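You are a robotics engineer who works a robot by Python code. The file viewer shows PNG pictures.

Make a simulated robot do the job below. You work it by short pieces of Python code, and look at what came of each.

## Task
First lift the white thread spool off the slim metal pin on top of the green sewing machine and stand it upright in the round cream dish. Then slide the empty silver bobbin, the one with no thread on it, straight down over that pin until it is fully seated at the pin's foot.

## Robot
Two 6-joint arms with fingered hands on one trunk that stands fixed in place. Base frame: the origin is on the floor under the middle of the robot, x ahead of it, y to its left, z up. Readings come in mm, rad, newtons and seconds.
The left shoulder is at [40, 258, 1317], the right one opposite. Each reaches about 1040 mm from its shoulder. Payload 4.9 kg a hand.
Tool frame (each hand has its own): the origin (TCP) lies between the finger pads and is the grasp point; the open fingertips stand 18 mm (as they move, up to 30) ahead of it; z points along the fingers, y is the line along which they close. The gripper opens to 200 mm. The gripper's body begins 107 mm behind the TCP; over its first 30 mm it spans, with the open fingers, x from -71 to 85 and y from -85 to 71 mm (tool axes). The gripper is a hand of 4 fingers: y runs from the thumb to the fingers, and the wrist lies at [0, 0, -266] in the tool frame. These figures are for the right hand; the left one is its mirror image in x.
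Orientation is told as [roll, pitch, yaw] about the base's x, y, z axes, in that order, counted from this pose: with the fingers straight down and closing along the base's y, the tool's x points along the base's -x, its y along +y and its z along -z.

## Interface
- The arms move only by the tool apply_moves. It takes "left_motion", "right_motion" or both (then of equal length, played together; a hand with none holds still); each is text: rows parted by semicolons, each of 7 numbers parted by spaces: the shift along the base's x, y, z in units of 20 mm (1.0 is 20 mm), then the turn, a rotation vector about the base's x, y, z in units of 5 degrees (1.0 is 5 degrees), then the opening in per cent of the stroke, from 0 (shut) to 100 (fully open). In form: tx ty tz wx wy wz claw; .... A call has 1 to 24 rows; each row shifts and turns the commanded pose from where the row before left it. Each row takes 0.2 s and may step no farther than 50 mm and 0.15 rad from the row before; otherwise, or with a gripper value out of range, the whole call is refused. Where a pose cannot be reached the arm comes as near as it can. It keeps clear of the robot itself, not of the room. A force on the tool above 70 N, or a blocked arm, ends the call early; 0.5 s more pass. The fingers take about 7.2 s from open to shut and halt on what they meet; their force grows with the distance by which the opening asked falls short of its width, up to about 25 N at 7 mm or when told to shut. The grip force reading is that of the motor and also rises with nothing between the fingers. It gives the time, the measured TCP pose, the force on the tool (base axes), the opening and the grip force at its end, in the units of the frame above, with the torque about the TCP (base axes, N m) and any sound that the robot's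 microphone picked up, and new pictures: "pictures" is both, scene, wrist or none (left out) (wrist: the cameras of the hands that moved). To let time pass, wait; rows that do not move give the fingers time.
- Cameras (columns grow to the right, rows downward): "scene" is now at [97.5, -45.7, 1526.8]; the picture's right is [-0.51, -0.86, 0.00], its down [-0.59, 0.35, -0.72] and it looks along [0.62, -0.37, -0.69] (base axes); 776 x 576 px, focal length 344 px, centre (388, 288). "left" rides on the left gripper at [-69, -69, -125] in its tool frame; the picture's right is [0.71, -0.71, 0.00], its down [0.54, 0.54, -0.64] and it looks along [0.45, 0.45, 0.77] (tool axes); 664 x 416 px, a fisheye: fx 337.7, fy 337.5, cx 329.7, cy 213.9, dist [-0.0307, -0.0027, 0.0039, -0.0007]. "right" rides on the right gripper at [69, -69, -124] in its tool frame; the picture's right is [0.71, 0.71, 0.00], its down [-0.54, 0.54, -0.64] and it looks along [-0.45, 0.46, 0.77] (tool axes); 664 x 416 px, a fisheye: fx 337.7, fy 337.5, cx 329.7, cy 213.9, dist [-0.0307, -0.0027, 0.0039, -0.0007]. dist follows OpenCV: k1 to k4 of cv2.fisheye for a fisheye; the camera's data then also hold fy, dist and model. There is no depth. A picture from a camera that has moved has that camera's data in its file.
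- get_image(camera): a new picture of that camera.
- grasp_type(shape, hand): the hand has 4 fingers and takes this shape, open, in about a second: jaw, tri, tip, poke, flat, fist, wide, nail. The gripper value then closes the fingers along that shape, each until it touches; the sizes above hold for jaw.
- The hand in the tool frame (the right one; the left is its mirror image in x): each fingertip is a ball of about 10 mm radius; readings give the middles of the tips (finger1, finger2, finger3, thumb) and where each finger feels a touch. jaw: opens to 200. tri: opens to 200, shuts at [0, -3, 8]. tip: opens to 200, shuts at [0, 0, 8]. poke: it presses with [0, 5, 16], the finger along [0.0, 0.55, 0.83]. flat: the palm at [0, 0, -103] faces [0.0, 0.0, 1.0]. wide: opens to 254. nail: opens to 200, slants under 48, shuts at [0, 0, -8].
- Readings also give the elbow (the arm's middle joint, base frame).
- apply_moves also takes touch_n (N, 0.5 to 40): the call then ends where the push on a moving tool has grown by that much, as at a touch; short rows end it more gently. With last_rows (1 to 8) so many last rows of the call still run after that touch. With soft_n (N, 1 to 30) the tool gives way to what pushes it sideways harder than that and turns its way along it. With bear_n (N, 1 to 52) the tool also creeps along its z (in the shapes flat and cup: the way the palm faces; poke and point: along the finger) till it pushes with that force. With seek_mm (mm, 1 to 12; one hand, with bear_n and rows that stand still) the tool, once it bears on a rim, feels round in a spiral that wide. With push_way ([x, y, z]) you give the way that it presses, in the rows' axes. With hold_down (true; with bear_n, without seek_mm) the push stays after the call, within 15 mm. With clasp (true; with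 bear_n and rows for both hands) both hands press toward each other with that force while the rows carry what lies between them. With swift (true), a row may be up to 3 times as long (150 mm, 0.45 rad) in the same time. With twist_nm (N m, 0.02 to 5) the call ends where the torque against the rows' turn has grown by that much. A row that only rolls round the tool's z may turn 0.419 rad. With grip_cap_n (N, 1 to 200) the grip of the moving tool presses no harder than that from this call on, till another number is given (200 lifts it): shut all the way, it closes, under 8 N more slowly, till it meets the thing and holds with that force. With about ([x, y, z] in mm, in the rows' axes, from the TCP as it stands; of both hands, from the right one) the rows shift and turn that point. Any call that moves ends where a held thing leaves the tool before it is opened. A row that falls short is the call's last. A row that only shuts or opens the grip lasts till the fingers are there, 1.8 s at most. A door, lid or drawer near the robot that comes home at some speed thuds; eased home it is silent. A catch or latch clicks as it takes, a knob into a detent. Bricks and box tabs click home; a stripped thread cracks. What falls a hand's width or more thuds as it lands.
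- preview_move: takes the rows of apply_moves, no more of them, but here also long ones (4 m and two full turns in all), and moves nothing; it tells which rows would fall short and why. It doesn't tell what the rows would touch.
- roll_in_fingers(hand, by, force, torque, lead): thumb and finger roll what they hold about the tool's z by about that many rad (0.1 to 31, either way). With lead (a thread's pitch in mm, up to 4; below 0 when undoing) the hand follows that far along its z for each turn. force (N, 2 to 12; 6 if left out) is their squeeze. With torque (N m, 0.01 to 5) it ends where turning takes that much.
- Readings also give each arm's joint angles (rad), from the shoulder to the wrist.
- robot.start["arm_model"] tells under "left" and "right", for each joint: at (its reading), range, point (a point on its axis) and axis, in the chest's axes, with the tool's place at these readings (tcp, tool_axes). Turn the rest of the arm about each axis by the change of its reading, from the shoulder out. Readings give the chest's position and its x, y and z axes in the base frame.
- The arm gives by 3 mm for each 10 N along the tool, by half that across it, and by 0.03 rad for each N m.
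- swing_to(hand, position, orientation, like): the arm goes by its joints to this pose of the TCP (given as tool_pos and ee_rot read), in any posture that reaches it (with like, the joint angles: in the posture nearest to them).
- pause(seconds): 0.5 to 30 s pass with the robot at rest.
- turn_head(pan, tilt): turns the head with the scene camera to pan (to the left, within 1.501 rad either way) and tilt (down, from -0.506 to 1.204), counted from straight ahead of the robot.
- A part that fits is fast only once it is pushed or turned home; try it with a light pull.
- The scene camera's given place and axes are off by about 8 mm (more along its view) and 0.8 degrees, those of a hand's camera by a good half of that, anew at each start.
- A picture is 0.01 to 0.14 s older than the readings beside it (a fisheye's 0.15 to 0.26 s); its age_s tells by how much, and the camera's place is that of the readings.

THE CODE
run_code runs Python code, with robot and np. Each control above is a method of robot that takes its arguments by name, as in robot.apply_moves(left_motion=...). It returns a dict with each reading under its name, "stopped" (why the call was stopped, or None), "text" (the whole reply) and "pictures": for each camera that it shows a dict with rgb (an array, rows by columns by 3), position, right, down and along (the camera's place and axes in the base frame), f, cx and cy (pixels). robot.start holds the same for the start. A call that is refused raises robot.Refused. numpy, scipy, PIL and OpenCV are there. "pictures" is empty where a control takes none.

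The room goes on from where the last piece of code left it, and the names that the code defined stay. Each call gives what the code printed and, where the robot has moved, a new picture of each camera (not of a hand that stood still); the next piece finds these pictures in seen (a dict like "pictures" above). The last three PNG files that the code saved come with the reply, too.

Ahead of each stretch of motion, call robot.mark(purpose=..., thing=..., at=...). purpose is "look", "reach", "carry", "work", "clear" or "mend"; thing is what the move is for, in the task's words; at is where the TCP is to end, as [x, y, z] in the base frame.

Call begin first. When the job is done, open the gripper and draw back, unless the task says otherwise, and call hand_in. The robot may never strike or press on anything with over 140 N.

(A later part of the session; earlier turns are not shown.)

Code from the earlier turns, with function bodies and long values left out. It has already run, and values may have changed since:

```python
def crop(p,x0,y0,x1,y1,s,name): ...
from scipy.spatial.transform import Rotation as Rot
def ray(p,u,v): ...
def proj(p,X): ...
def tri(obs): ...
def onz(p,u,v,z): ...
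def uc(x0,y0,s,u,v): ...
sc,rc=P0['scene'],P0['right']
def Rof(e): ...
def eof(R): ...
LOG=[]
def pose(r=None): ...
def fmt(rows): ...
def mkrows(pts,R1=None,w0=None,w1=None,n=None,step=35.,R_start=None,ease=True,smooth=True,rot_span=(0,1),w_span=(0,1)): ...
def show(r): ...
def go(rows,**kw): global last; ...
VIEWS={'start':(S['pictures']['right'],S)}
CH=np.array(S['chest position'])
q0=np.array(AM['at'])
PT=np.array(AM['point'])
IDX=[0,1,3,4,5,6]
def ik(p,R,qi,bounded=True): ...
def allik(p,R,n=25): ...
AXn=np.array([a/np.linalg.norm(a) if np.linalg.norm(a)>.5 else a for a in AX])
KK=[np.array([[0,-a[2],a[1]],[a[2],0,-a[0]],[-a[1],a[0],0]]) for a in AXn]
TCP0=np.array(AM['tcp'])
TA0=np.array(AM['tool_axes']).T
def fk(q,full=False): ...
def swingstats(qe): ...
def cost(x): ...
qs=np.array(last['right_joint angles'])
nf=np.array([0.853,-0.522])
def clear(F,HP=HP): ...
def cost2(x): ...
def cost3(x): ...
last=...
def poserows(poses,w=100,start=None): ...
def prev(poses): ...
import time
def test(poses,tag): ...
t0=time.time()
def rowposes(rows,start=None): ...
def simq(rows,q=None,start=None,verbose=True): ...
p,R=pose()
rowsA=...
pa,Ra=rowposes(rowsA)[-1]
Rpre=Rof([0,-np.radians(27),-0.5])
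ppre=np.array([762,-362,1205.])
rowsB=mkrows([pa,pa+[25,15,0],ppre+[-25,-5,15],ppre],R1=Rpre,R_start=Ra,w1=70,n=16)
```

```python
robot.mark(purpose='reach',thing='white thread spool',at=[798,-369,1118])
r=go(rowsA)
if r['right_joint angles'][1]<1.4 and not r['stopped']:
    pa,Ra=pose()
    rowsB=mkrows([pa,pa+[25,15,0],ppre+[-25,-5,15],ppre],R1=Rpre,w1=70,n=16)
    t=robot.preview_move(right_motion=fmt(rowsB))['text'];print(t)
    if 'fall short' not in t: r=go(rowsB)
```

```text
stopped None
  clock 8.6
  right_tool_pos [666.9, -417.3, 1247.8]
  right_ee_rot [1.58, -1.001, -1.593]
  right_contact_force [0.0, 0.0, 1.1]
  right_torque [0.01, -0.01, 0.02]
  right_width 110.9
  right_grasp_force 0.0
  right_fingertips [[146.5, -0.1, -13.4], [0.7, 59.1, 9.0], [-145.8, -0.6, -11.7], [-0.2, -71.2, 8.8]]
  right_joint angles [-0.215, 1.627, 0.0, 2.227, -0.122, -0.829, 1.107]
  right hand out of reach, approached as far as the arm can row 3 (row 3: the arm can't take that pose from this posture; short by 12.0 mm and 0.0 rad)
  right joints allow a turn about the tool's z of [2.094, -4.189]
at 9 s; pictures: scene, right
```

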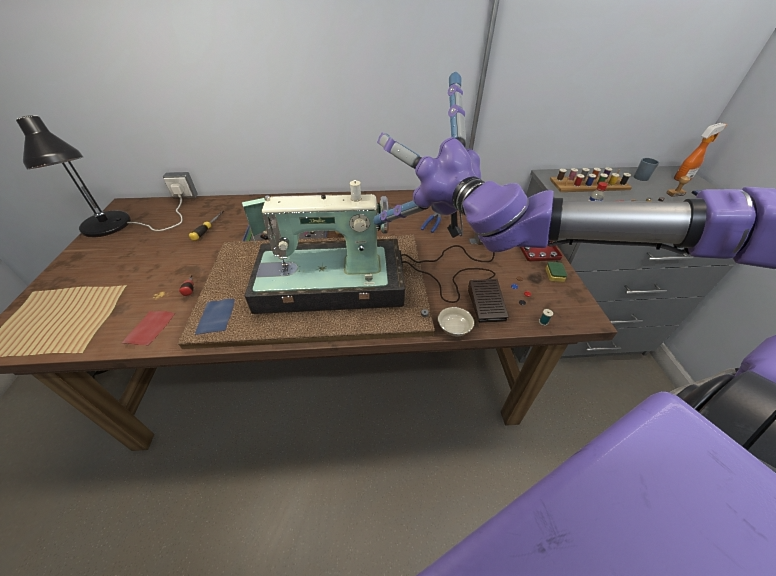

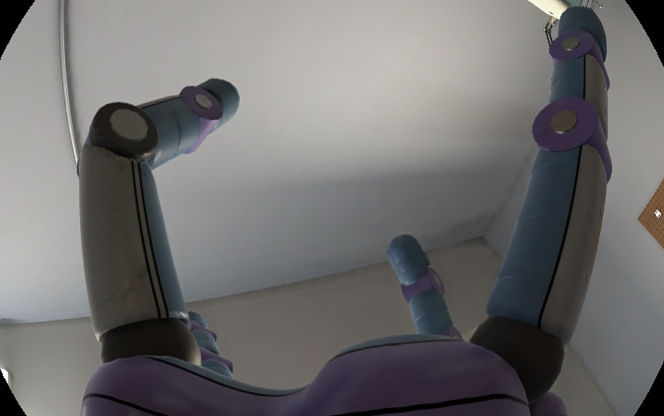

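```python
print(last['text'])
opts={}
for nm,A in {'none':[], 'dn5':[[0,0,-0.25,0,0,0,35]],'dn10':[[0,0,-0.5,0,0,0,35]],'y3dn7':[[0,-0.15,-0.35,0,0,0,35]],'y4':[[0,-0.2,-0.1,0,0,0,35],[0,0,-0.35,0,0,0,35]],'y5dn15':[[0,-0.25,-0.75,0,0,0,35]],'orig':rowsA[3:]}.items():
    pa,Ra=rowposes(A)[-1] if A else pose()
    B=mkrows([pa,pa+[25,15,0],ppre+[-25,-5,15],ppre],R1=Rpre,R_start=Ra,w1=70,n=16)
    opts[nm]=A+B
    print(nm,robot.preview_move(right_motion=fmt(A+B))['text'].split('\n')[0])
```

```text
clock: 8.6
left_tool_pos: [327.9, 363.5, 1327.3]
left_ee_rot: [0.0, -0.001, 0.001]
left_contact_force: [0.2, -0.9, 0.2]
left_torque: [0.03, 0.04, 0.03]
left_width: 200.2
left_grasp_force: 0.0
left_shape: jaw
left_fingertips: [[-110.1, 0.0, 7.9], [-0.2, 110.1, 7.8], [110.5, 0.3, 8.6], [-0.4, -110.6, 9.0]]
left_joint angles: [0.422, 2.475, 0.0, 2.185, -1.164, 1.801, -1.768]
left_elbow: [-49.7, 488.8, 1598.3]
right_tool_pos: [666.9, -417.3, 1247.8]
right_ee_rot: [1.58, -1.001, -1.593]
right_contact_force: [0.0, 0.0, 1.1]
right_torque: [0.01, -0.01, 0.02]
right_width: 110.9
right_grasp_force: 0.0
right_shape: tip
right_fingertips: [[146.5, -0.1, -13.4], [0.7, 59.1, 9.0], [-145.8, -0.6, -11.7], [-0.2, -71.2, 8.8]]
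right_joint angles: [-0.215, 1.627, 0.0, 2.227, -0.122, -0.829, 1.107]
right_elbow: [76.5, -630.8, 1331.6]
right hand out of reach, approached as far as the arm can: row 3 (row 3: the arm can't take that pose from this posture; short by 12.0 mm and 0.0 rad)
right joints allow a turn about the tool's z of: [2.094, -4.189]
chest position: [0.3, 0.3, 1317.6]
chest axes: [[1.0, 0.0, 0.0], [0.0, 1.0, 0.0001], [0.0, -0.0001, 1.0]]
head pan, tilt: [-0.534, 0.761]
none every row is in reach
dn5 every row is in reach
dn10 every row is in reach
y3dn7 every row is in reach
y4 right hand would fall short: row 1 (row 1: the arm can't take that pose from this posture; short by 3.0 mm and 0.0 rad; another posture of the arm reaches the last pose)
y5dn15 every row is in reach
orig every row is in reach
at 9 s; pictures: scene, right
```

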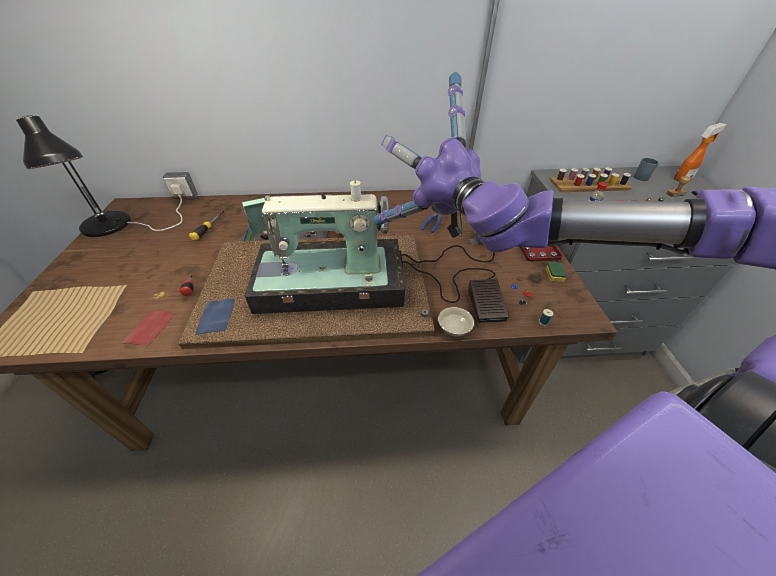

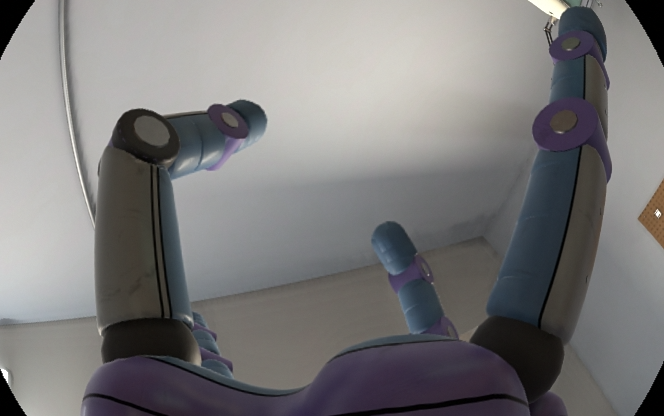

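```python
def snap(name):
    pr=robot.get_image(camera='right')['pictures']['right']; ps=robot.get_image(camera='scene')['pictures']['scene']
    VIEWS[name]=(pr,last,ps); return pr
robot.mark(purpose='reach',thing='white thread spool',at=[798,-369,1118])
rows=opts['dn5']
r=go(rows[:10]); snap('a1')
if r['right_joint angles'][1]<1.4 and not r['stopped']:
    pa,Ra=pose()
    B=mkrows([pa,ppre],R1=Rpre,w1=70,n=7)
    t=robot.preview_move(right_motion=fmt(B))['text'];print(t)
    if 'fall short' not in t: r=go(B); snap('a2')
crop(VIEWS['a1'][0],0,0,664,416,2,'a.png')
```

```text
stopped None
  clock 11.7
  right_tool_pos [714.2, -390.5, 1228.3]
  right_ee_rot [0.598, -0.85, -0.759]
  right_contact_force [-0.2, 0.0, 0.1]
  right_torque [0.0, 0.01, -0.02]
  right_width 68.4
  right_grasp_force 0.1
  right_fingertips [[146.5, -0.1, -13.4], [0.1, 43.8, 8.0], [-145.8, -0.6, -11.7], [0.1, -44.9, 7.9]]
  right_joint angles [-0.335, 2.58, 0.0, 1.998, 0.646, -0.312, 1.023]
  right joints allow a turn about the tool's z of [3.142, -2.618]
at 12 s; pictures: scene, right, a.png
```

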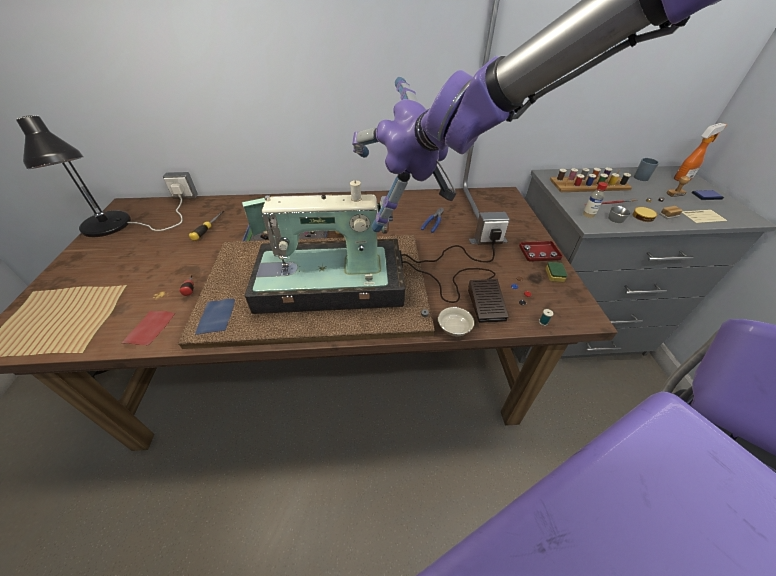

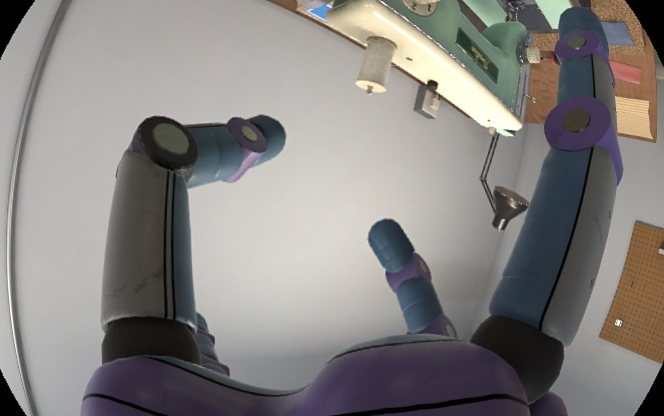

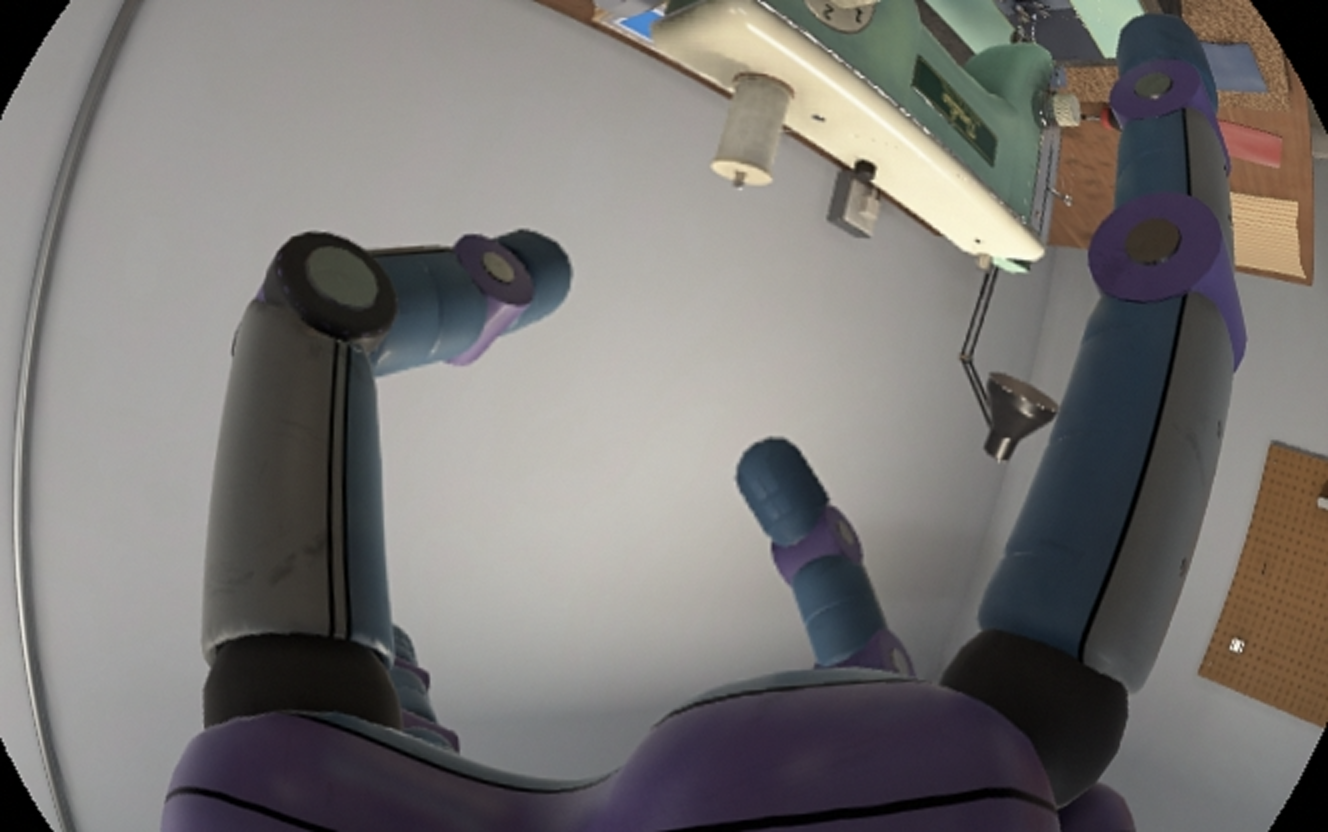

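```python
qs=np.array(last['right_joint angles']); p,R=pose()
a1=VIEWS['a1'][0]
crop(a1,340,25,420,105,12,'a.png')
print('spool top',tri([(a1,371.3,86),(rc,*uc(230,200,5,496,597))]), tri([(a1,371.3,86),(sc,*uc(230,165,6,752,107))]))
SH=PT[1]+CH
def margin(p,R):
    w=p-266*R[:,2]-SH
    # lateral reach at this distance, from the model
    ds=[];ys=[]
    for q4 in np.linspace(1.6,2.5,40):
        W=fk(np.array([0,np.pi/2,0,q4,0,0,0]),True)[2][5]-SH; ds.append(np.linalg.norm(W)); ys.append(-W[1])
    return np.interp(np.linalg.norm(w),ds[::-1],ys[::-1])+w[1]
print('margin now',margin(p,R),'at last touch',margin(np.array([666.9,-417.3,1247.8]),Rof([1.58,-1.001,-1.593])))
g=np.array([margin(p+d,R)-margin(p,R) for d in np.eye(3)]);print(g)
from scipy.optimize import brentq
dirn=np.array([-0.9,-0.43,0]);dirn/=np.linalg.norm(dirn)
L=brentq(lambda s:margin(p+dirn*s,R),0,200);print(L,p+dirn*L,clear([(p+dirn*L,R)]))
good=[]
for over in (-2,-1,0,1,1.5,2,2.5,3,4):
    pb=p+dirn*(L+over)
    A=mkrows([p,pb],w1=70,n=4)
    pc=pb+[0,0,-6]; pc=pc+dirn*brentq(lambda s:margin(pc+dirn*s,R)-margin(pb,R),-20,20)
    A+= [[*((pc-pb)/20),0,0,0,35]]
    B=mkrows([pc,pc+[40,15,0],ppre+[-25,-5,15],ppre],R1=Rpre,w1=70,n=13)
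    t=robot.preview_move(right_motion=fmt(A+B))['text'].split('\n')[0]; print(over,t)
    opts[over]=A+B
```

```text
spool top (array([ 782.5, -373.1, 1145.7]), [0.4, 0.4]) (array([ 802.1, -369.8, 1140.4]), [1.1, 1.1])
margin now 109.37659137639281 at last touch -0.08218610130722936
[1.16854329 0.66988177 0.14581224]
89.59264815006539 [ 633.3602117  -429.12345441 1228.3       ] (np.float64(176.85140563421567), np.float64(73.08376582586268))
-2 every row is in reach
-1 every row is in reach
0 every row is in reach
1 every row is in reach
1.5 every row is in reach
2 every row is in reach
2.5 every row is in reach
3 every row is in reach
4 every row is in reach
at 12 s; pictures: scene, a.png
```

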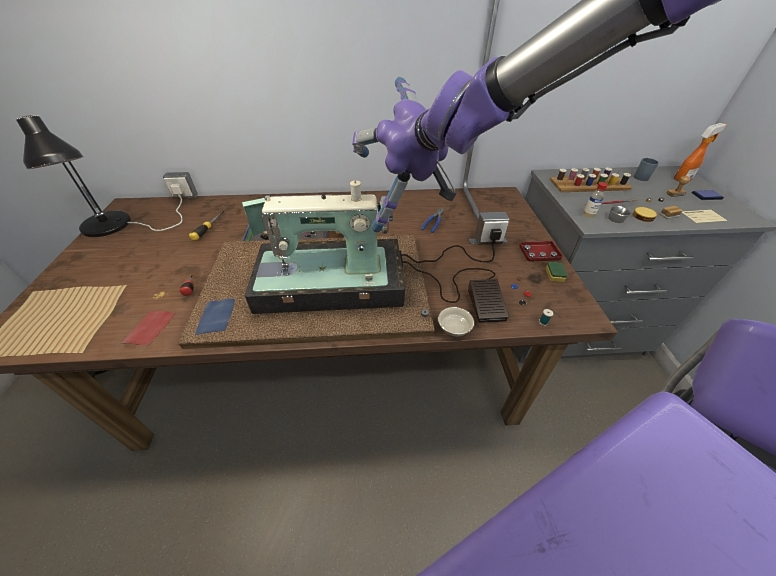

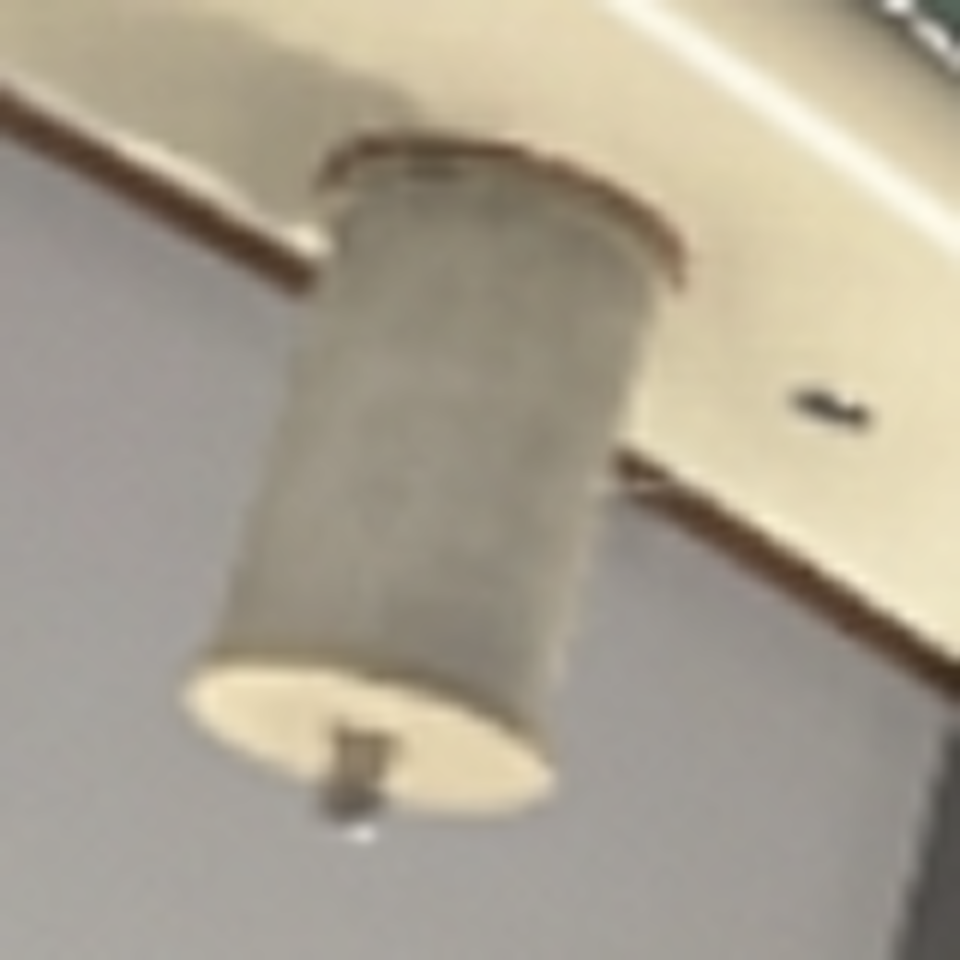

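```python
ppre=np.array([760,-364,1203.])
def crossrows(over,dz=-6):
    pb=p+dirn*(L+over)
    A=mkrows([p,pb],w1=60,n=4)
    pc=pb+[0,0,dz]; pc=pc+dirn*brentq(lambda s:margin(pc+dirn*s,R)-margin(pb,R),-20,20)
    A+= [[*((pc-pb)/20),0,0,0,30]]
    B=mkrows([pc,pc+[40,15,0],ppre+[-25,-5,15],ppre],R1=Rpre,w1=60,n=13)
    return A,B,pc
print('direct',robot.preview_move(right_motion=fmt(mkrows([p,ppre],R1=Rpre,w1=60,n=8)))['text'].split('\n')[0])
for over in (-60,-30,-15,-8,-4,0,2,4,6):
    A,B,pc=crossrows(over)
    print(over,robot.preview_move(right_motion=fmt(A+B))['text'].split('\n')[0])
A,B,pc=crossrows(1)
simq(B,q=[0.3,1.0,0,2.27,0.9,-1.4,0.],start=(pc,R))
```

```text
direct every row is in reach
-60 every row is in reach
-30 every row is in reach
-15 every row is in reach
-8 every row is in reach
-4 every row is in reach
0 every row is in reach
2 every row is in reach
4 every row is in reach
6 every row is in reach
[ 637. -428. 1222.] [ 0.83 -0.02 -0.56] [ 0.28  1.26  0.    2.18  1.29 -1.4  -0.06] 0.0 [169.  68.]
[ 645. -424. 1222.] [ 0.81 -0.04 -0.59] [ 0.39  1.05  0.    2.15  1.31 -1.65 -0.09] 0.0 [162.  70.]
[ 654. -420. 1222.] [ 0.78 -0.05 -0.62] [ 0.49  0.86  0.    2.11  1.32 -1.88 -0.11] 0.0 [153.  72.]
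[ 665. -414. 1221.] [ 0.75 -0.07 -0.66] [ 0.57  0.7   0.    2.06  1.32 -2.09 -0.1 ] 0.0 [143.  74.]
[ 678. -407. 1221.] [ 0.71 -0.09 -0.7 ] [ 0.66  0.56  0.    1.99  1.3  -2.27 -0.09] 0.0 [134.  77.]
[ 691. -400. 1220.] [ 0.67 -0.11 -0.74] [ 0.73  0.44  0.    1.92  1.28 -2.43 -0.07] 0.0 [126.  79.]
[ 704. -392. 1218.] [ 0.62 -0.13 -0.77] [ 0.79  0.34  0.    1.84  1.25 -2.54 -0.06] 0.0 [119.  82.]
[ 717. -384. 1216.] [ 0.57 -0.15 -0.81] [ 0.85  0.27  0.    1.76  1.21 -2.63 -0.05] 0.0 [115.  84.]
[ 729. -378. 1214.] [ 0.53 -0.17 -0.83] [ 0.9   0.21  0.    1.67  1.16 -2.68 -0.05] 0.0 [112.  86.]
[ 740. -372. 1211.] [ 0.48 -0.19 -0.86] [ 0.95  0.16  0.    1.59  1.11 -2.71 -0.05] 0.0 [112.  87.]
[ 749. -368. 1208.] [ 0.44 -0.2  -0.87] [ 0.99  0.13  0.    1.51  1.06 -2.71 -0.07] 0.0 [112.  87.]
[ 756. -365. 1205.] [ 0.42 -0.21 -0.88] [ 1.01  0.11  0.    1.45  1.03 -2.71 -0.08] 0.0 [112.  87.]
[ 760. -364. 1203.] [ 0.4  -0.22 -0.89] [ 1.03  0.1   0.    1.42  1.   -2.7  -0.09] 0.0 [111.  86.]
at 12 s; pictures: scene
```

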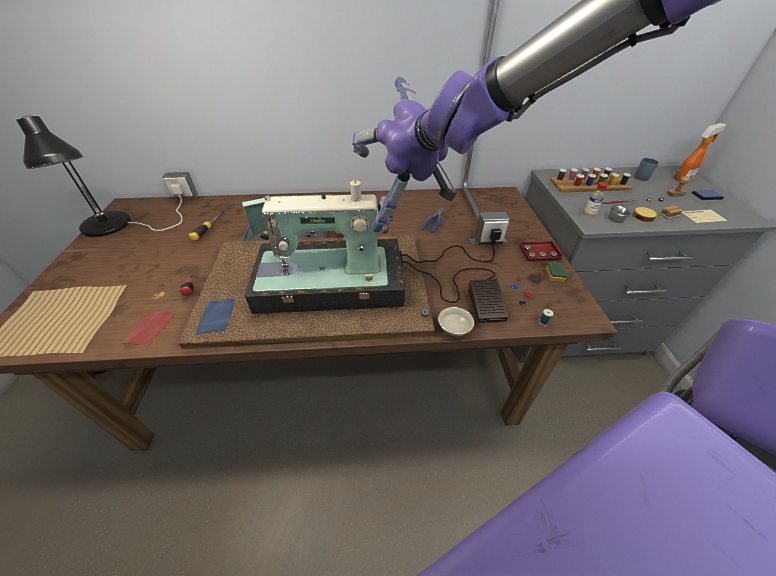

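```python
def jac(q):
    Rr=np.eye(3); t=np.zeros(3); cols=[]
    for i in IDX:
        cols.append((Rr@AXn[i],Rr@PT[i]+t))
        a=q[i]-q0[i];K=KK[i];Ri=np.eye(3)+np.sin(a)*K+(1-np.cos(a))*K@K
        t=Rr@(PT[i]-Ri@PT[i])+t; Rr=Rr@Ri
    x=Rr@TCP0+t
    A=np.array([c[0] for c in cols]);P_=np.array([c[1] for c in cols])
    return np.vstack([np.cross(A,x-P_).T,A.T]),x+CH,Rr@TA0
wb=p+dirn*L-266*R[:,2]; print('wrist at boundary',wb,'now',p-266*R[:,2])
for nm,Rc in [('cur',R),('lvl55',Rof([0,-np.radians(55),0])),('lvl70',Rof([0,-np.radians(70),0])),('hor',Rof([1.58,-1.001,-1.593])),('yawL',Rof([0,-np.radians(60),0.25]))]:
    q,e=ik(wb+266*Rc[:,2],Rc,[0.1,1.6,0,2.2,0.9,-1.1,0.]);q[1]=np.pi/2
    J=jac(q)[0].copy();J[:3]/=1000;U,s,Vt=np.linalg.svd(J);n=Vt[-1]*np.sign(Vt[-1][1])
    Pi=np.linalg.pinv(J,rcond=0.005)
    print(nm,q.round(2),s.round(3),'n',n.round(2),'dq2 per 50mm',(Pi[1,:3]*0.05).round(3),'per 0.15rad',(Pi[1,3:]*0.15).round(3))
```

```text
wrist at boundary [ 410.47073084 -424.1116477  1373.3901827 ] now [ 491.31051914 -385.48819329 1373.3901827 ]
cur [ 0.12  1.57  0.    2.2   1.26 -1.04  0.06] [1.78  1.359 1.321 0.249 0.187 0.   ] n [-0.3   0.66 -0.   -0.11  0.63  0.26] dq2 per 50mm [-0.019 -0.001  0.089] per 0.15rad [-0.039  0.123 -0.008]
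lvl55 [ 0.12  1.57  0.    2.2   1.31 -1.05 -0.44] [1.777 1.356 1.324 0.251 0.186 0.   ] n [-0.3   0.66 -0.   -0.09  0.65  0.22] dq2 per 50mm [-0.021  0.002  0.087] per 0.15rad [-0.042  0.118 -0.014]
lvl70 [ 0.12  1.57  0.    2.2   0.96 -0.86 -0.3 ] [1.805 1.386 1.274 0.243 0.181 0.   ] n [-0.27  0.62 -0.   -0.27  0.47  0.51] dq2 per 50mm [-0.003 -0.026  0.109] per 0.15rad [-0.038  0.176  0.047]
hor [ 0.18  1.57  0.    2.2   0.48 -0.78  0.49] [1.824 1.402 1.238 0.221 0.217 0.   ] n [-0.23  0.52 -0.   -0.36  0.16  0.72] dq2 per 50mm [-0.009 -0.021  0.12 ] per 0.15rad [-0.052  0.212  0.038]
yawL [ 0.12  1.57  0.    2.2   1.38 -0.8  -0.75] [1.799 1.375 1.277 0.262 0.152 0.   ] n [-0.29  0.65 -0.   -0.12  0.67  0.19] dq2 per 50mm [-0.013 -0.012  0.092] per 0.15rad [-0.055  0.133  0.012]
at 12 s; pictures: none, as the robot has not moved
```

```python
_ds=[];_ys=[]
for q4 in np.linspace(2.5,1.2,200):
    W=fk(np.array([0,np.pi/2,0,q4,0,0,0]),True)[2][5]-SH; _ds.append(np.linalg.norm(W)); _ys.append(-W[1])
def margin(p,R):
    w=p-266*R[:,2]-SH
    return np.interp(np.linalg.norm(w),_ds,_ys)+w[1]
def logR(M):
    v=np.array([M[2,1]-M[1,2],M[0,2]-M[2,0],M[1,0]-M[0,1]])/2; s=np.linalg.norm(v)
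    return v if s<1e-9 else v*np.arcsin(min(s,1))/s
def track(q,poses,start,k,lam,wr,bias,sub=2,settle=5):
    q=np.array(q,float); a0,B0=start; seq=[]
    for a,B in poses:
        rv=Rot.from_matrix(B@B0.T).as_rotvec()
        for j in range(1,sub+1): seq.append((a0+(a-a0)*j/sub,Rot.from_rotvec(rv*j/sub).as_matrix()@B0))
        a0,B0=a,B
    seq+=[seq[-1]]*settle
    for a,B in seq:
        for it in range(k):
            J,x,Rx=jac(q);J[:3]/=1000;J[3:]*=wr
            e=np.r_[(a-x)/1000,wr*logR(B@Rx.T)]
            if np.linalg.norm(e)<1e-4: break
            Pi=J.T@np.linalg.inv(J@J.T+lam**2*np.eye(6))
            dq=Pi@e+bias*(np.eye(6)-Pi@J)@(q0-q)[IDX]
            dq*=min(1,0.2/np.abs(dq).max()); q[IDX]+=dq
    return q
models=[(k,lam,wr,b) for k,lam in ((3,.01),(3,.03),(10,.01),(10,.03),(20,.05)) for wr in (.3,1) for b in (0,.01)]
def arcrows(over,step,zend,nb=2,Rc=None):
    Rc=R if Rc is None else Rc
    yw=-424-SH[1]
    def pt(th,m):
        f=lambda r: margin(SH+np.array([r*np.cos(th),yw,r*np.sin(th)])+266*Rc[:,2],Rc)-m
        r=brentq(f,300,480); return SH+np.array([r*np.cos(th),yw,r*np.sin(th)])+266*Rc[:,2]
    the=np.arcsin((zend-SH[2])/378); d=step/376
    pts=[pt(the+(nb+1-i)*d,-over) for i in range(nb+1)]+[pt(the,4)]
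    A=mkrows([p,pts[0]],w1=60,n=4,R1=Rc)
    return A+[[*((pts[i+1]-pts[i])/20),0,0,0,30] for i in range(len(pts)-1)],pts
st0=fk(qs)
for nb in (1,2):
  for over in (-1,-0.5,0,0.5,1,2):
    rows,pts=arcrows(over,48,1340,nb)
    ps=rowposes(rows)
    print(nb,over,np.round([track(qs,ps,(p,R),*m)[1] for m in models],2))
print(np.round(pts))
```

```text
1 -1 [1.79 1.8  1.79 1.8  1.78 1.83 1.79 1.83 1.79 1.8  1.79 1.8  1.79 1.83
 1.79 1.83 1.79 1.88 1.79 1.86]
1 -0.5 [1.35 1.8  1.35 1.8  1.75 1.83 1.73 1.83 1.35 1.8  1.35 1.8  1.35 1.83
 1.35 1.83 1.35 1.88 1.35 1.86]
1 0 [1.35 1.8  1.35 1.8  1.43 1.83 1.35 1.83 1.35 1.8  1.35 1.8  1.35 1.83
 1.35 1.83 1.35 1.88 1.35 1.86]
1 0.5 [1.35 1.8  1.35 1.8  1.36 1.83 1.35 1.83 1.35 1.8  1.35 1.8  1.35 1.83
 1.35 1.83 1.35 1.88 1.35 1.86]
1 1 [1.35 1.8  1.35 1.8  1.35 1.83 1.35 1.83 1.35 1.8  1.35 1.8  1.35 1.83
 1.35 1.83 1.35 1.88 1.35 1.86]
1 2 [1.35 1.8  1.35 1.8  1.35 1.83 1.35 1.83 1.35 1.8  1.35 1.8  1.35 1.83
 1.35 1.83 1.35 1.88 1.35 1.86]
2 -1 [1.79 1.8  1.79 1.8  1.35 1.83 1.35 1.83 1.79 1.8  1.79 1.8  1.35 1.83
 1.35 1.83 1.35 1.88 1.35 1.86]
2 -0.5 [1.35 1.8  1.35 1.8  1.35 1.83 1.35 1.83 1.35 1.8  1.35 1.8  1.35 1.83
 1.35 1.83 1.35 1.88 1.35 1.86]
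2 0 [1.35 1.8  1.35 1.8  1.35 1.83 1.35 1.83 1.35 1.8  1.35 1.8  1.35 1.83
 1.35 1.83 1.35 1.88 1.35 1.86]
2 0.5 [1.35 1.8  1.35 1.8  1.35 1.83 1.35 1.83 1.35 1.8  1.35 1.8  1.35 1.83
 1.35 1.83 1.35 1.88 1.35 1.86]
2 1 [1.35 1.8  1.35 1.8  1.35 1.83 1.35 1.83 1.35 1.8  1.35 1.8  1.35 1.83
 1.35 1.83 1.35 1.88 1.35 1.86]
2 2 [1.35 1.8  1.35 1.8  1.35 1.83 1.35 1.83 1.35 1.8  1.35 1.8  1.35 1.83
 1.35 1.83 1.35 1.88 1.35 1.86]
[[ 600. -429. 1332.]
 [ 617. -429. 1288.]
 [ 629. -429. 1242.]
 [ 641. -429. 1195.]]
at 12 s; pictures: none, as the robot has not moved
```

```python
rows,pts=arcrows(1.5,47,1345,2)
print([np.round(clear([f])) for f in rowposes(rows)],max(np.linalg.norm(r_[:3])*20 for r_ in rows))
if max(np.linalg.norm(r_[:3])*20 for r_ in rows)>49.5:
    rows=mkrows([p,pts[0]],w1=60,n=5)+rows[4:]
t=robot.preview_move(right_motion=fmt(rows))['text'];print(t)
if 'fall short' not in t:
    robot.mark(purpose='mend',thing='white thread spool',at=[float(x) for x in pts[-1]])
    r=go(rows)
```

```text
[array([166.,  92.]), array([206., 126.]), array([251., 161.]), array([277., 181.]), array([233., 136.]), array([192.,  91.]), array([154.,  45.])] 51.49046224361628
every row is in reach
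right fingertips at the last pose, as now bent (base frame): [[565.0, -353.0, 1099.0], [672.0, -382.0, 1206.0], [714.0, -484.0, 1313.0], [640.0, -461.0, 1180.0]]
stopped None
  clock 13.8
  right_tool_pos [651.3, -420.9, 1198.4]
  right_ee_rot [0.446, -0.827, -0.725]
  right_contact_force [0.2, 0.0, -0.3]
  right_torque [0.01, -0.01, 0.02]
  right_width 59.4
  right_grasp_force 0.0
  right_fingertips [[140.9, 0.0, -8.7], [0.0, 38.7, 8.1], [-143.0, 0.0, -10.6], [0.6, -39.7, 8.2]]
  right_joint angles [-0.215, 2.351, 0.0, 2.147, 1.063, -0.595, 0.583]
  right joints allow a turn about the tool's z of [2.967, -2.793]
at 14 s; pictures: scene, right
```

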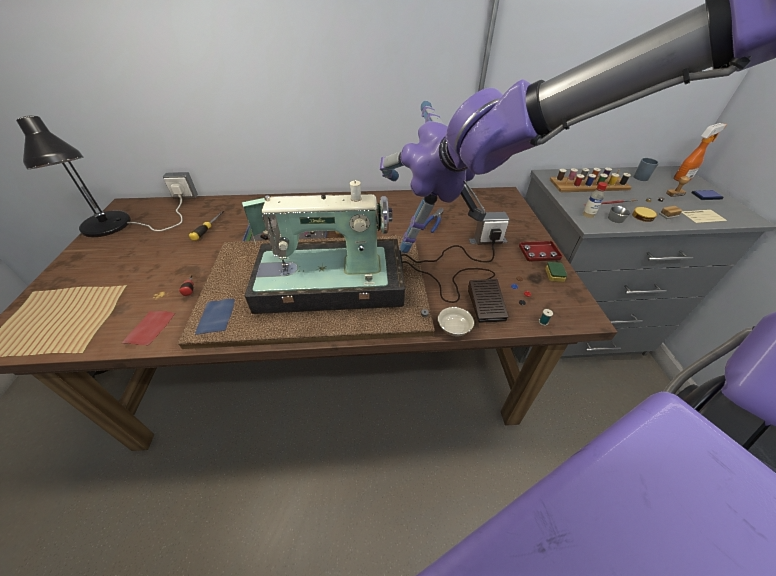

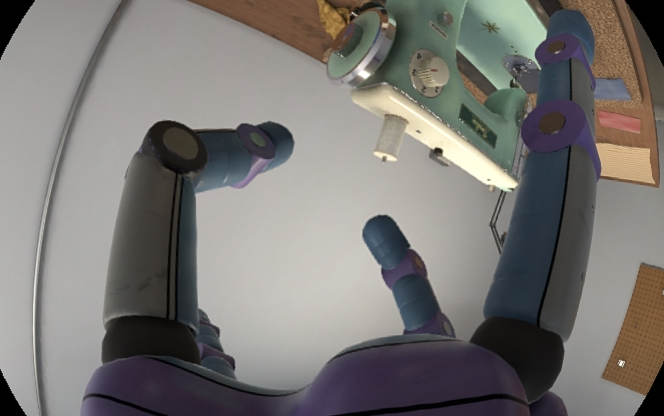

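```python
snap('a2')
c10=rowposes(opts['dn5'][:10],start=pose(LOG[0]))[-1]
cmd=rowposes(rows,start=c10)[-1]
print(c10[0],eof(c10[1]),cmd[0],eof(cmd[1]))
qs=np.array(last['right_joint angles']); p,R=pose()
print('fk',fk(qs)[0],eof(fk(qs)[1]),'margins',margin(p,R),margin(*cmd),margin(*fk(qs)))
w0=p-266*R[:,2];print(w0)
def bpt(z,yw,Rc,m):
    f=lambda x: margin(np.array([x,yw,z])+266*Rc[:,2],Rc)-m
    return np.array([brentq(f,300,520),yw,z])+266*Rc[:,2]
def Ry(a): return Rot.from_rotvec([0,a,0]).as_matrix()
def graze(over):
    Ra=Ry(0.17)@R; Rb=Ry(0.025)@R; Rc=Ry(-0.06)@R
    pa=bpt(w0[2]+95,-415,Ra,-over); pb=bpt(w0[2]+25,-415,Rb,-over); pc=bpt(w0[2]-10,-415,Rc,5)
    A=mkrows([p,pa],R1=Ra,w1=60,n=4)
    return A,poserows([(pb,Rb),(pc,Rc)],30,start=(pa,Ra))
for over in (-1,0,1,2,4):
    A,B=graze(over); ps=rowposes(A+B)
    print(over,np.round([track(qs,ps,(p,R),*m)[1] for m in models[::2]],2),robot.preview_move(right_motion=fmt(A+B))['text'].split('\n')[0])
print([(f[0].round(0),np.round(clear([f]))) for f in ps],[np.linalg.norm(r_[:3])*20 for r_ in A+B])
```

```text
[ 722.46093104 -380.82159742 1225.93706062] [ 0.43930948 -0.82022613 -0.72228658] [ 648.92116336 -419.33340412 1197.58068249] [ 0.43930948 -0.82022613 -0.72228658]
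fk [ 651.05153672 -418.83674165 1199.1183809 ] [ 0.44688839 -0.82351397 -0.72447521] margins 51.831637933145146 52.14183379491047 52.960742286056956
[ 443.02415246 -389.67317155 1360.88709647]
-1 [1.32 1.32 1.32 1.32 1.32 1.32 1.32 1.32 1.32 1.32] every row is in reach
0 [1.32 1.32 1.32 1.32 1.32 1.32 1.32 1.32 1.32 1.32] every row is in reach
1 [1.32 1.32 1.32 1.32 1.32 1.32 1.32 1.32 1.32 1.32] every row is in reach
2 [1.32 1.32 1.32 1.32 1.32 1.32 1.32 1.32 1.32 1.32] every row is in reach
4 [1.32 1.32 1.32 1.32 1.32 1.32 1.32 1.32 1.32 1.32] right hand would fall short: row 4, 5 (row 4: the arm can't take that pose from this posture; short by 6.0 mm and 0.0 rad; another posture of the arm reaches the last pose)
[(array([ 634., -425., 1210.]), array([150.,  65.])), (array([ 603., -434., 1229.]), array([182.,  93.])), (array([ 572., -442., 1249.]), array([215., 123.])), (array([ 555., -446., 1261.]), array([233., 141.])), (array([ 602., -446., 1218.]), array([177.,  78.])), (array([ 630., -446., 1201.]), array([149.,  52.]))] [np.float64(21.058524807336923), np.float64(37.53910943916561), np.float64(37.53910943916574), np.float64(21.058524807336923), np.float64(63.33312793332945), np.float64(32.85414813796241)]
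at 14 s; pictures: scene
```

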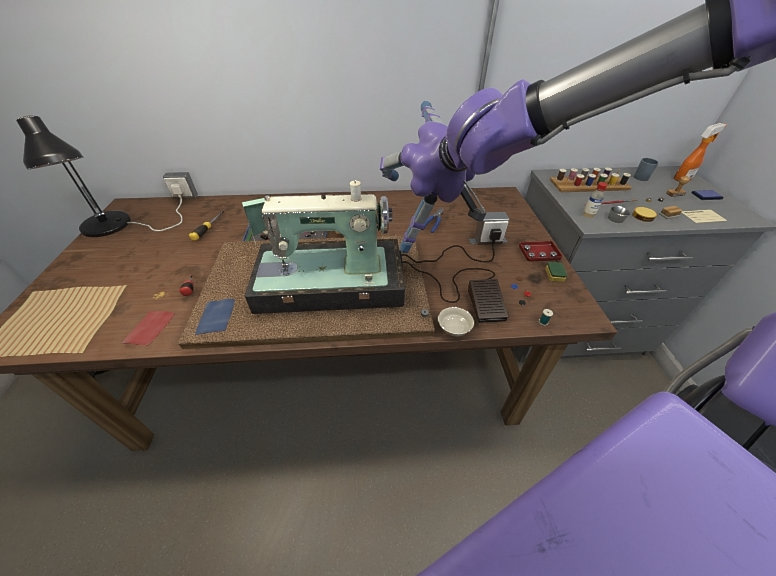

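```python
def graze(over):
    Ra=Ry(0.17)@R; Rb=Ry(0.025)@R; Rc=Ry(-0.09)@R
    pa=bpt(w0[2]+70,-420,Ra,-over); pb=bpt(w0[2]+16,-420,Rb,-over); pc=bpt(w0[2]-24,-420,Rc,5)
    A=mkrows([p,pa],R1=Ra,w1=60,n=4)
    return A,poserows([(pb,Rb),(pc,Rc)],30,start=(pa,Ra))
ok=None
for over in (3.5,3,2.5,2,1.5,1,.5,0):
    A,B=graze(over)
    if 'fall short' not in robot.preview_move(right_motion=fmt(A+B))['text']: ok=over;break
A,B=graze(ok-0.3); ps=rowposes(A+B)
print(ok,[(f[0].round(0),np.round(clear([f]))) for f in ps],np.round([np.linalg.norm(r_[:3])*20 for r_ in A+B]))
robot.mark(purpose='mend',thing='white thread spool',at=[float(x) for x in ps[-1][0]])
r=go(A)
if r['right_joint angles'][1]<1.72 and not r['stopped']:
    snap('a3')
    r=go(B)
```

```text
2.5 [(array([ 637., -426., 1205.]), array([146.,  60.])), (array([ 611., -436., 1217.]), array([169.,  79.])), (array([ 584., -446., 1229.]), array([193.,  99.])), (array([ 570., -451., 1236.]), array([207., 111.])), (array([ 609., -451., 1209.]), array([166.,  67.])), (array([ 639., -451., 1194.]), array([139.,  44.]))] [17. 30. 30. 17. 47. 34.]
stopped None
  clock 15.4
  right_tool_pos [570.8, -447.8, 1236.3]
  right_ee_rot [0.298, -0.687, -0.624]
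  right_contact_force [0.2, -0.1, -0.7]
  right_torque [0.0, -0.03, 0.02]
  right_width 59.4
  right_grasp_force 0.1
  right_fingertips [[141.4, 0.5, -9.7], [0.0, 38.7, 8.1], [-143.0, 0.0, -10.6], [0.6, -39.7, 8.2]]
  right_joint angles [0.236, 1.756, 0.0, 2.213, 1.681, -1.361, 0.063]
  right joints allow a turn about the tool's z of [2.793, -2.967]
at 15 s; pictures: scene, right
```

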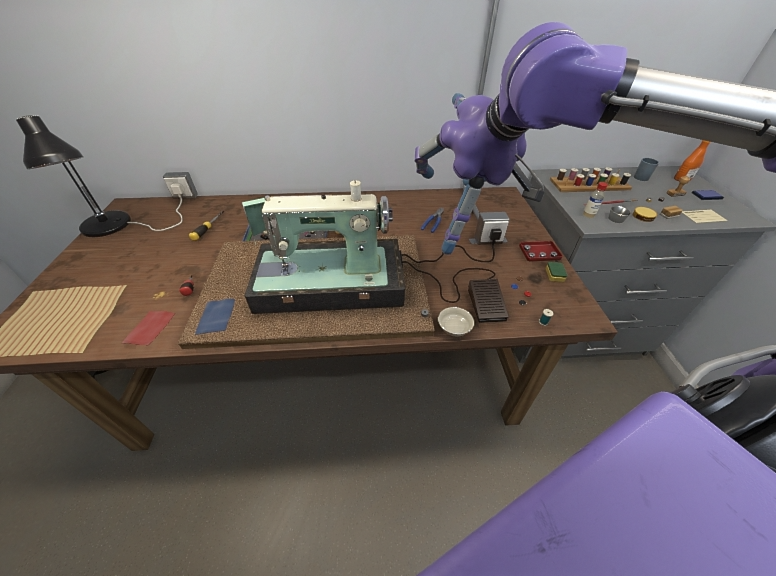

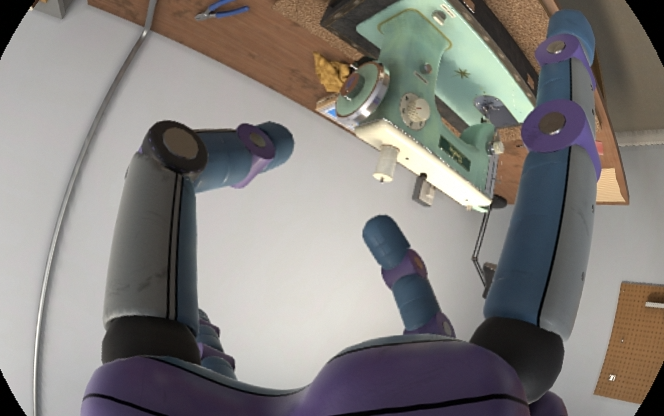

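```python
cmd=rowposes(A,start=cmd)[-1]
last=robot.pause(seconds=0.5); show(last); snap('a3')
print(cmd[0],eof(cmd[1]),margin(*cmd),margin(*pose()))
print(robot.preview_move(right_motion='0 0 0 0 0 0 30')['text'])
```

```text
stopped None
  clock 15.9
  right_tool_pos [570.7, -448.0, 1236.4]
  right_ee_rot [0.295, -0.689, -0.626]
  right_contact_force [-0.8, 0.0, -0.1]
  right_torque [-0.01, -0.01, 0.03]
  right_width 59.4
  right_grasp_force 0.1
  right_fingertips [[143.1, 0.4, -9.3], [0.0, 38.7, 8.1], [-143.0, 0.0, -10.6], [0.6, -39.7, 8.2]]
  right_joint angles [0.234, 1.758, 0.0, 2.213, 1.681, -1.36, 0.065]
  left_mean force [-0.04, -0.07, 0.03]
  right_mean force [0.06, 0.25, 0.23]
[ 567.41041913 -449.66023258 1234.68637472] [ 0.294143   -0.68694777 -0.62264149] -1.5710529066441268 2.8404500387628957
every row is in reach
right fingertips at the last pose, as now bent (base frame): [[472.0, -385.0, 1152.0], [589.0, -417.0, 1238.0], [651.0, -514.0, 1335.0], [557.0, -487.0, 1221.0]]
at 16 s; pictures: scene
```

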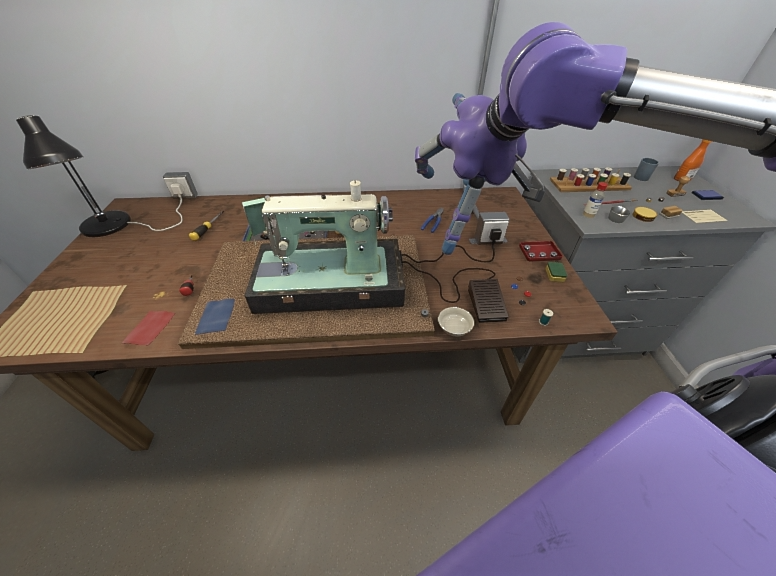

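```python
qs=np.array(last['right_joint angles']); p,R=pose()
SP=np.array([783,-373.])
HP=np.array([[146,0,-12],[-146,0,-12],[0,40,8],[0,-40,8],[69,-69,-124]])
def clear(F):
    Hs=np.array([f[0]+HP@f[1].T for f in F]).reshape(-1,3)
    dz=np.maximum(Hs[:,2]-1155,0); ds=np.sqrt(((Hs[:,:2]-SP)**2).sum(1)+dz**2).min()
    df=np.maximum(-((Hs[:,:2]-SP)@nf)-75,0); dm=np.hypot(df,np.maximum(Hs[:,2]-1112,0)).min()
    return ds,dm
for tg in ([760,-364,1203],[750,-364,1230],[730,-370,1240],[710,-380,1240],[690,-385,1240]):
  for e in ([0,-27,-0.5],[0,-35,-0.5],[0,-42,-0.4],[0.2,-42,-0.55]):
    Rg=Rof([e[0],np.radians(e[1]),e[2]]); qe,er=ik(np.array(tg,float),Rg,[1.0,0.3,0,1.2,1.04,-2.4,-0.07])
    if er>.5: continue
    st=swingstats(qe);print(tg,e,qe.round(2),np.round(st[:4],1),np.round(clear(st[7])))
```

```text
[760, -364, 1203] [0, -27, -0.5] [ 1.03  0.1   0.    1.42  1.   -2.7  -0.09] [155.2  14.4 431.1   0.8] [36. 29.]
[760, -364, 1203] [0, -35, -0.5] [ 0.94  0.08  0.    1.55  0.76 -2.49 -0.28] [144.2   7.7 400.4   0.7] [39. 16.]
[760, -364, 1203] [0, -42, -0.4] [ 0.84  0.1   0.    1.68  0.68 -2.3  -0.48] [122.9   2.9 354.8   0.6] [42. 17.]
[760, -364, 1203] [0.2, -42, -0.55] [ 0.81  0.18  0.    1.72  0.81 -2.25 -0.37] [107.6   0.9 327.6   0.4] [50. 31.]
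[750, -364, 1230] [0, -35, -0.5] [ 0.98  0.08  0.    1.57  0.85 -2.61 -0.2 ] [138.7  15.4 383.7   0.7] [62. 33.]
[750, -364, 1230] [0, -42, -0.4] [ 0.88  0.11  0.    1.7   0.75 -2.41 -0.42] [119.2   7.5 340.    0.6] [67. 31.]
[750, -364, 1230] [0.2, -42, -0.55] [ 0.85  0.18  0.    1.74  0.88 -2.36 -0.31] [104.    4.5 313.1   0.4] [75. 44.]
[730, -370, 1240] [0, -35, -0.5] [ 0.96  0.1   0.    1.64  1.   -2.76 -0.08] [122.6  16.  342.5   0.6] [77. 55.]
[730, -370, 1240] [0, -42, -0.4] [ 0.87  0.13  0.    1.76  0.85 -2.52 -0.34] [106.1   6.5 303.3   0.5] [82. 50.]
[730, -370, 1240] [0.2, -42, -0.55] [ 0.85  0.21  0.    1.8   0.99 -2.45 -0.23] [ 91.2   3.8 277.4   0.4] [90. 64.]
[710, -380, 1240] [0, -42, -0.4] [ 0.84  0.18  0.    1.83  0.97 -2.6  -0.27] [ 91.4   6.6 263.    0.4] [93. 68.]
[710, -380, 1240] [0.2, -42, -0.55] [ 0.81  0.27  0.    1.86  1.1  -2.52 -0.15] [ 77.2   3.9 238.8   0.3] [100.  82.]
[690, -385, 1240] [0, -42, -0.4] [ 0.82  0.21  0.    1.89  1.09 -2.7  -0.17] [ 77.1   8.8 226.9   0.4] [106.  88.]
[690, -385, 1240] [0.2, -42, -0.55] [ 0.78  0.31  0.    1.93  1.2  -2.59 -0.07] [ 63.8   5.5 204.2   0.2] [112. 101.]
at 16 s; pictures: none, as the robot has not moved
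```

```python
robot.mark(purpose='reach',thing='white thread spool',at=[781,-372,1135])
for tg,e in (([730,-370,1240],[0.15,-40,-0.55]),([710,-380,1240],[0.2,-42,-0.55]),([690,-385,1240],[0.2,-42,-0.55]),([720,-390,1300],[0.3,-45,-0.6])):
    Rg=Rof([e[0],np.radians(e[1]),e[2]]); qe,er=ik(np.array(tg,float),Rg,[1.0,0.3,0,1.2,1.04,-2.4,-0.07])
    print(tg,qe.round(2),round(er,1),np.round(clear(swingstats(qe)[7])))
    if er>.5: continue
    try:
        last=robot.swing_to(hand='right',position=[float(x) for x in tg],orientation=[float(x) for x in eof(Rg).round(4)],like=[float(x) for x in qe]); show(last); cmd=(np.array(tg,float),Rg); break
    except robot.Refused as ex: print('refused',ex)
```

```text
[730, -370, 1240] [ 0.88  0.18  0.    1.76  0.98 -2.54 -0.18] 0.0 [86. 61.]
refused it found no way there; nothing moved
[710, -380, 1240] [ 0.81  0.27  0.    1.86  1.1  -2.52 -0.15] 0.0 [100.  82.]
refused it found no way there; nothing moved
[690, -385, 1240] [ 0.78  0.31  0.    1.93  1.2  -2.59 -0.07] 0.0 [112. 101.]
refused it found no way there; nothing moved
[720, -390, 1300] [ 0.91  0.32  0.    1.83  1.16 -2.48 -0.15] 0.0 [149.  94.]
refused it found no way there; nothing moved
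at 16 s; pictures: scene
```

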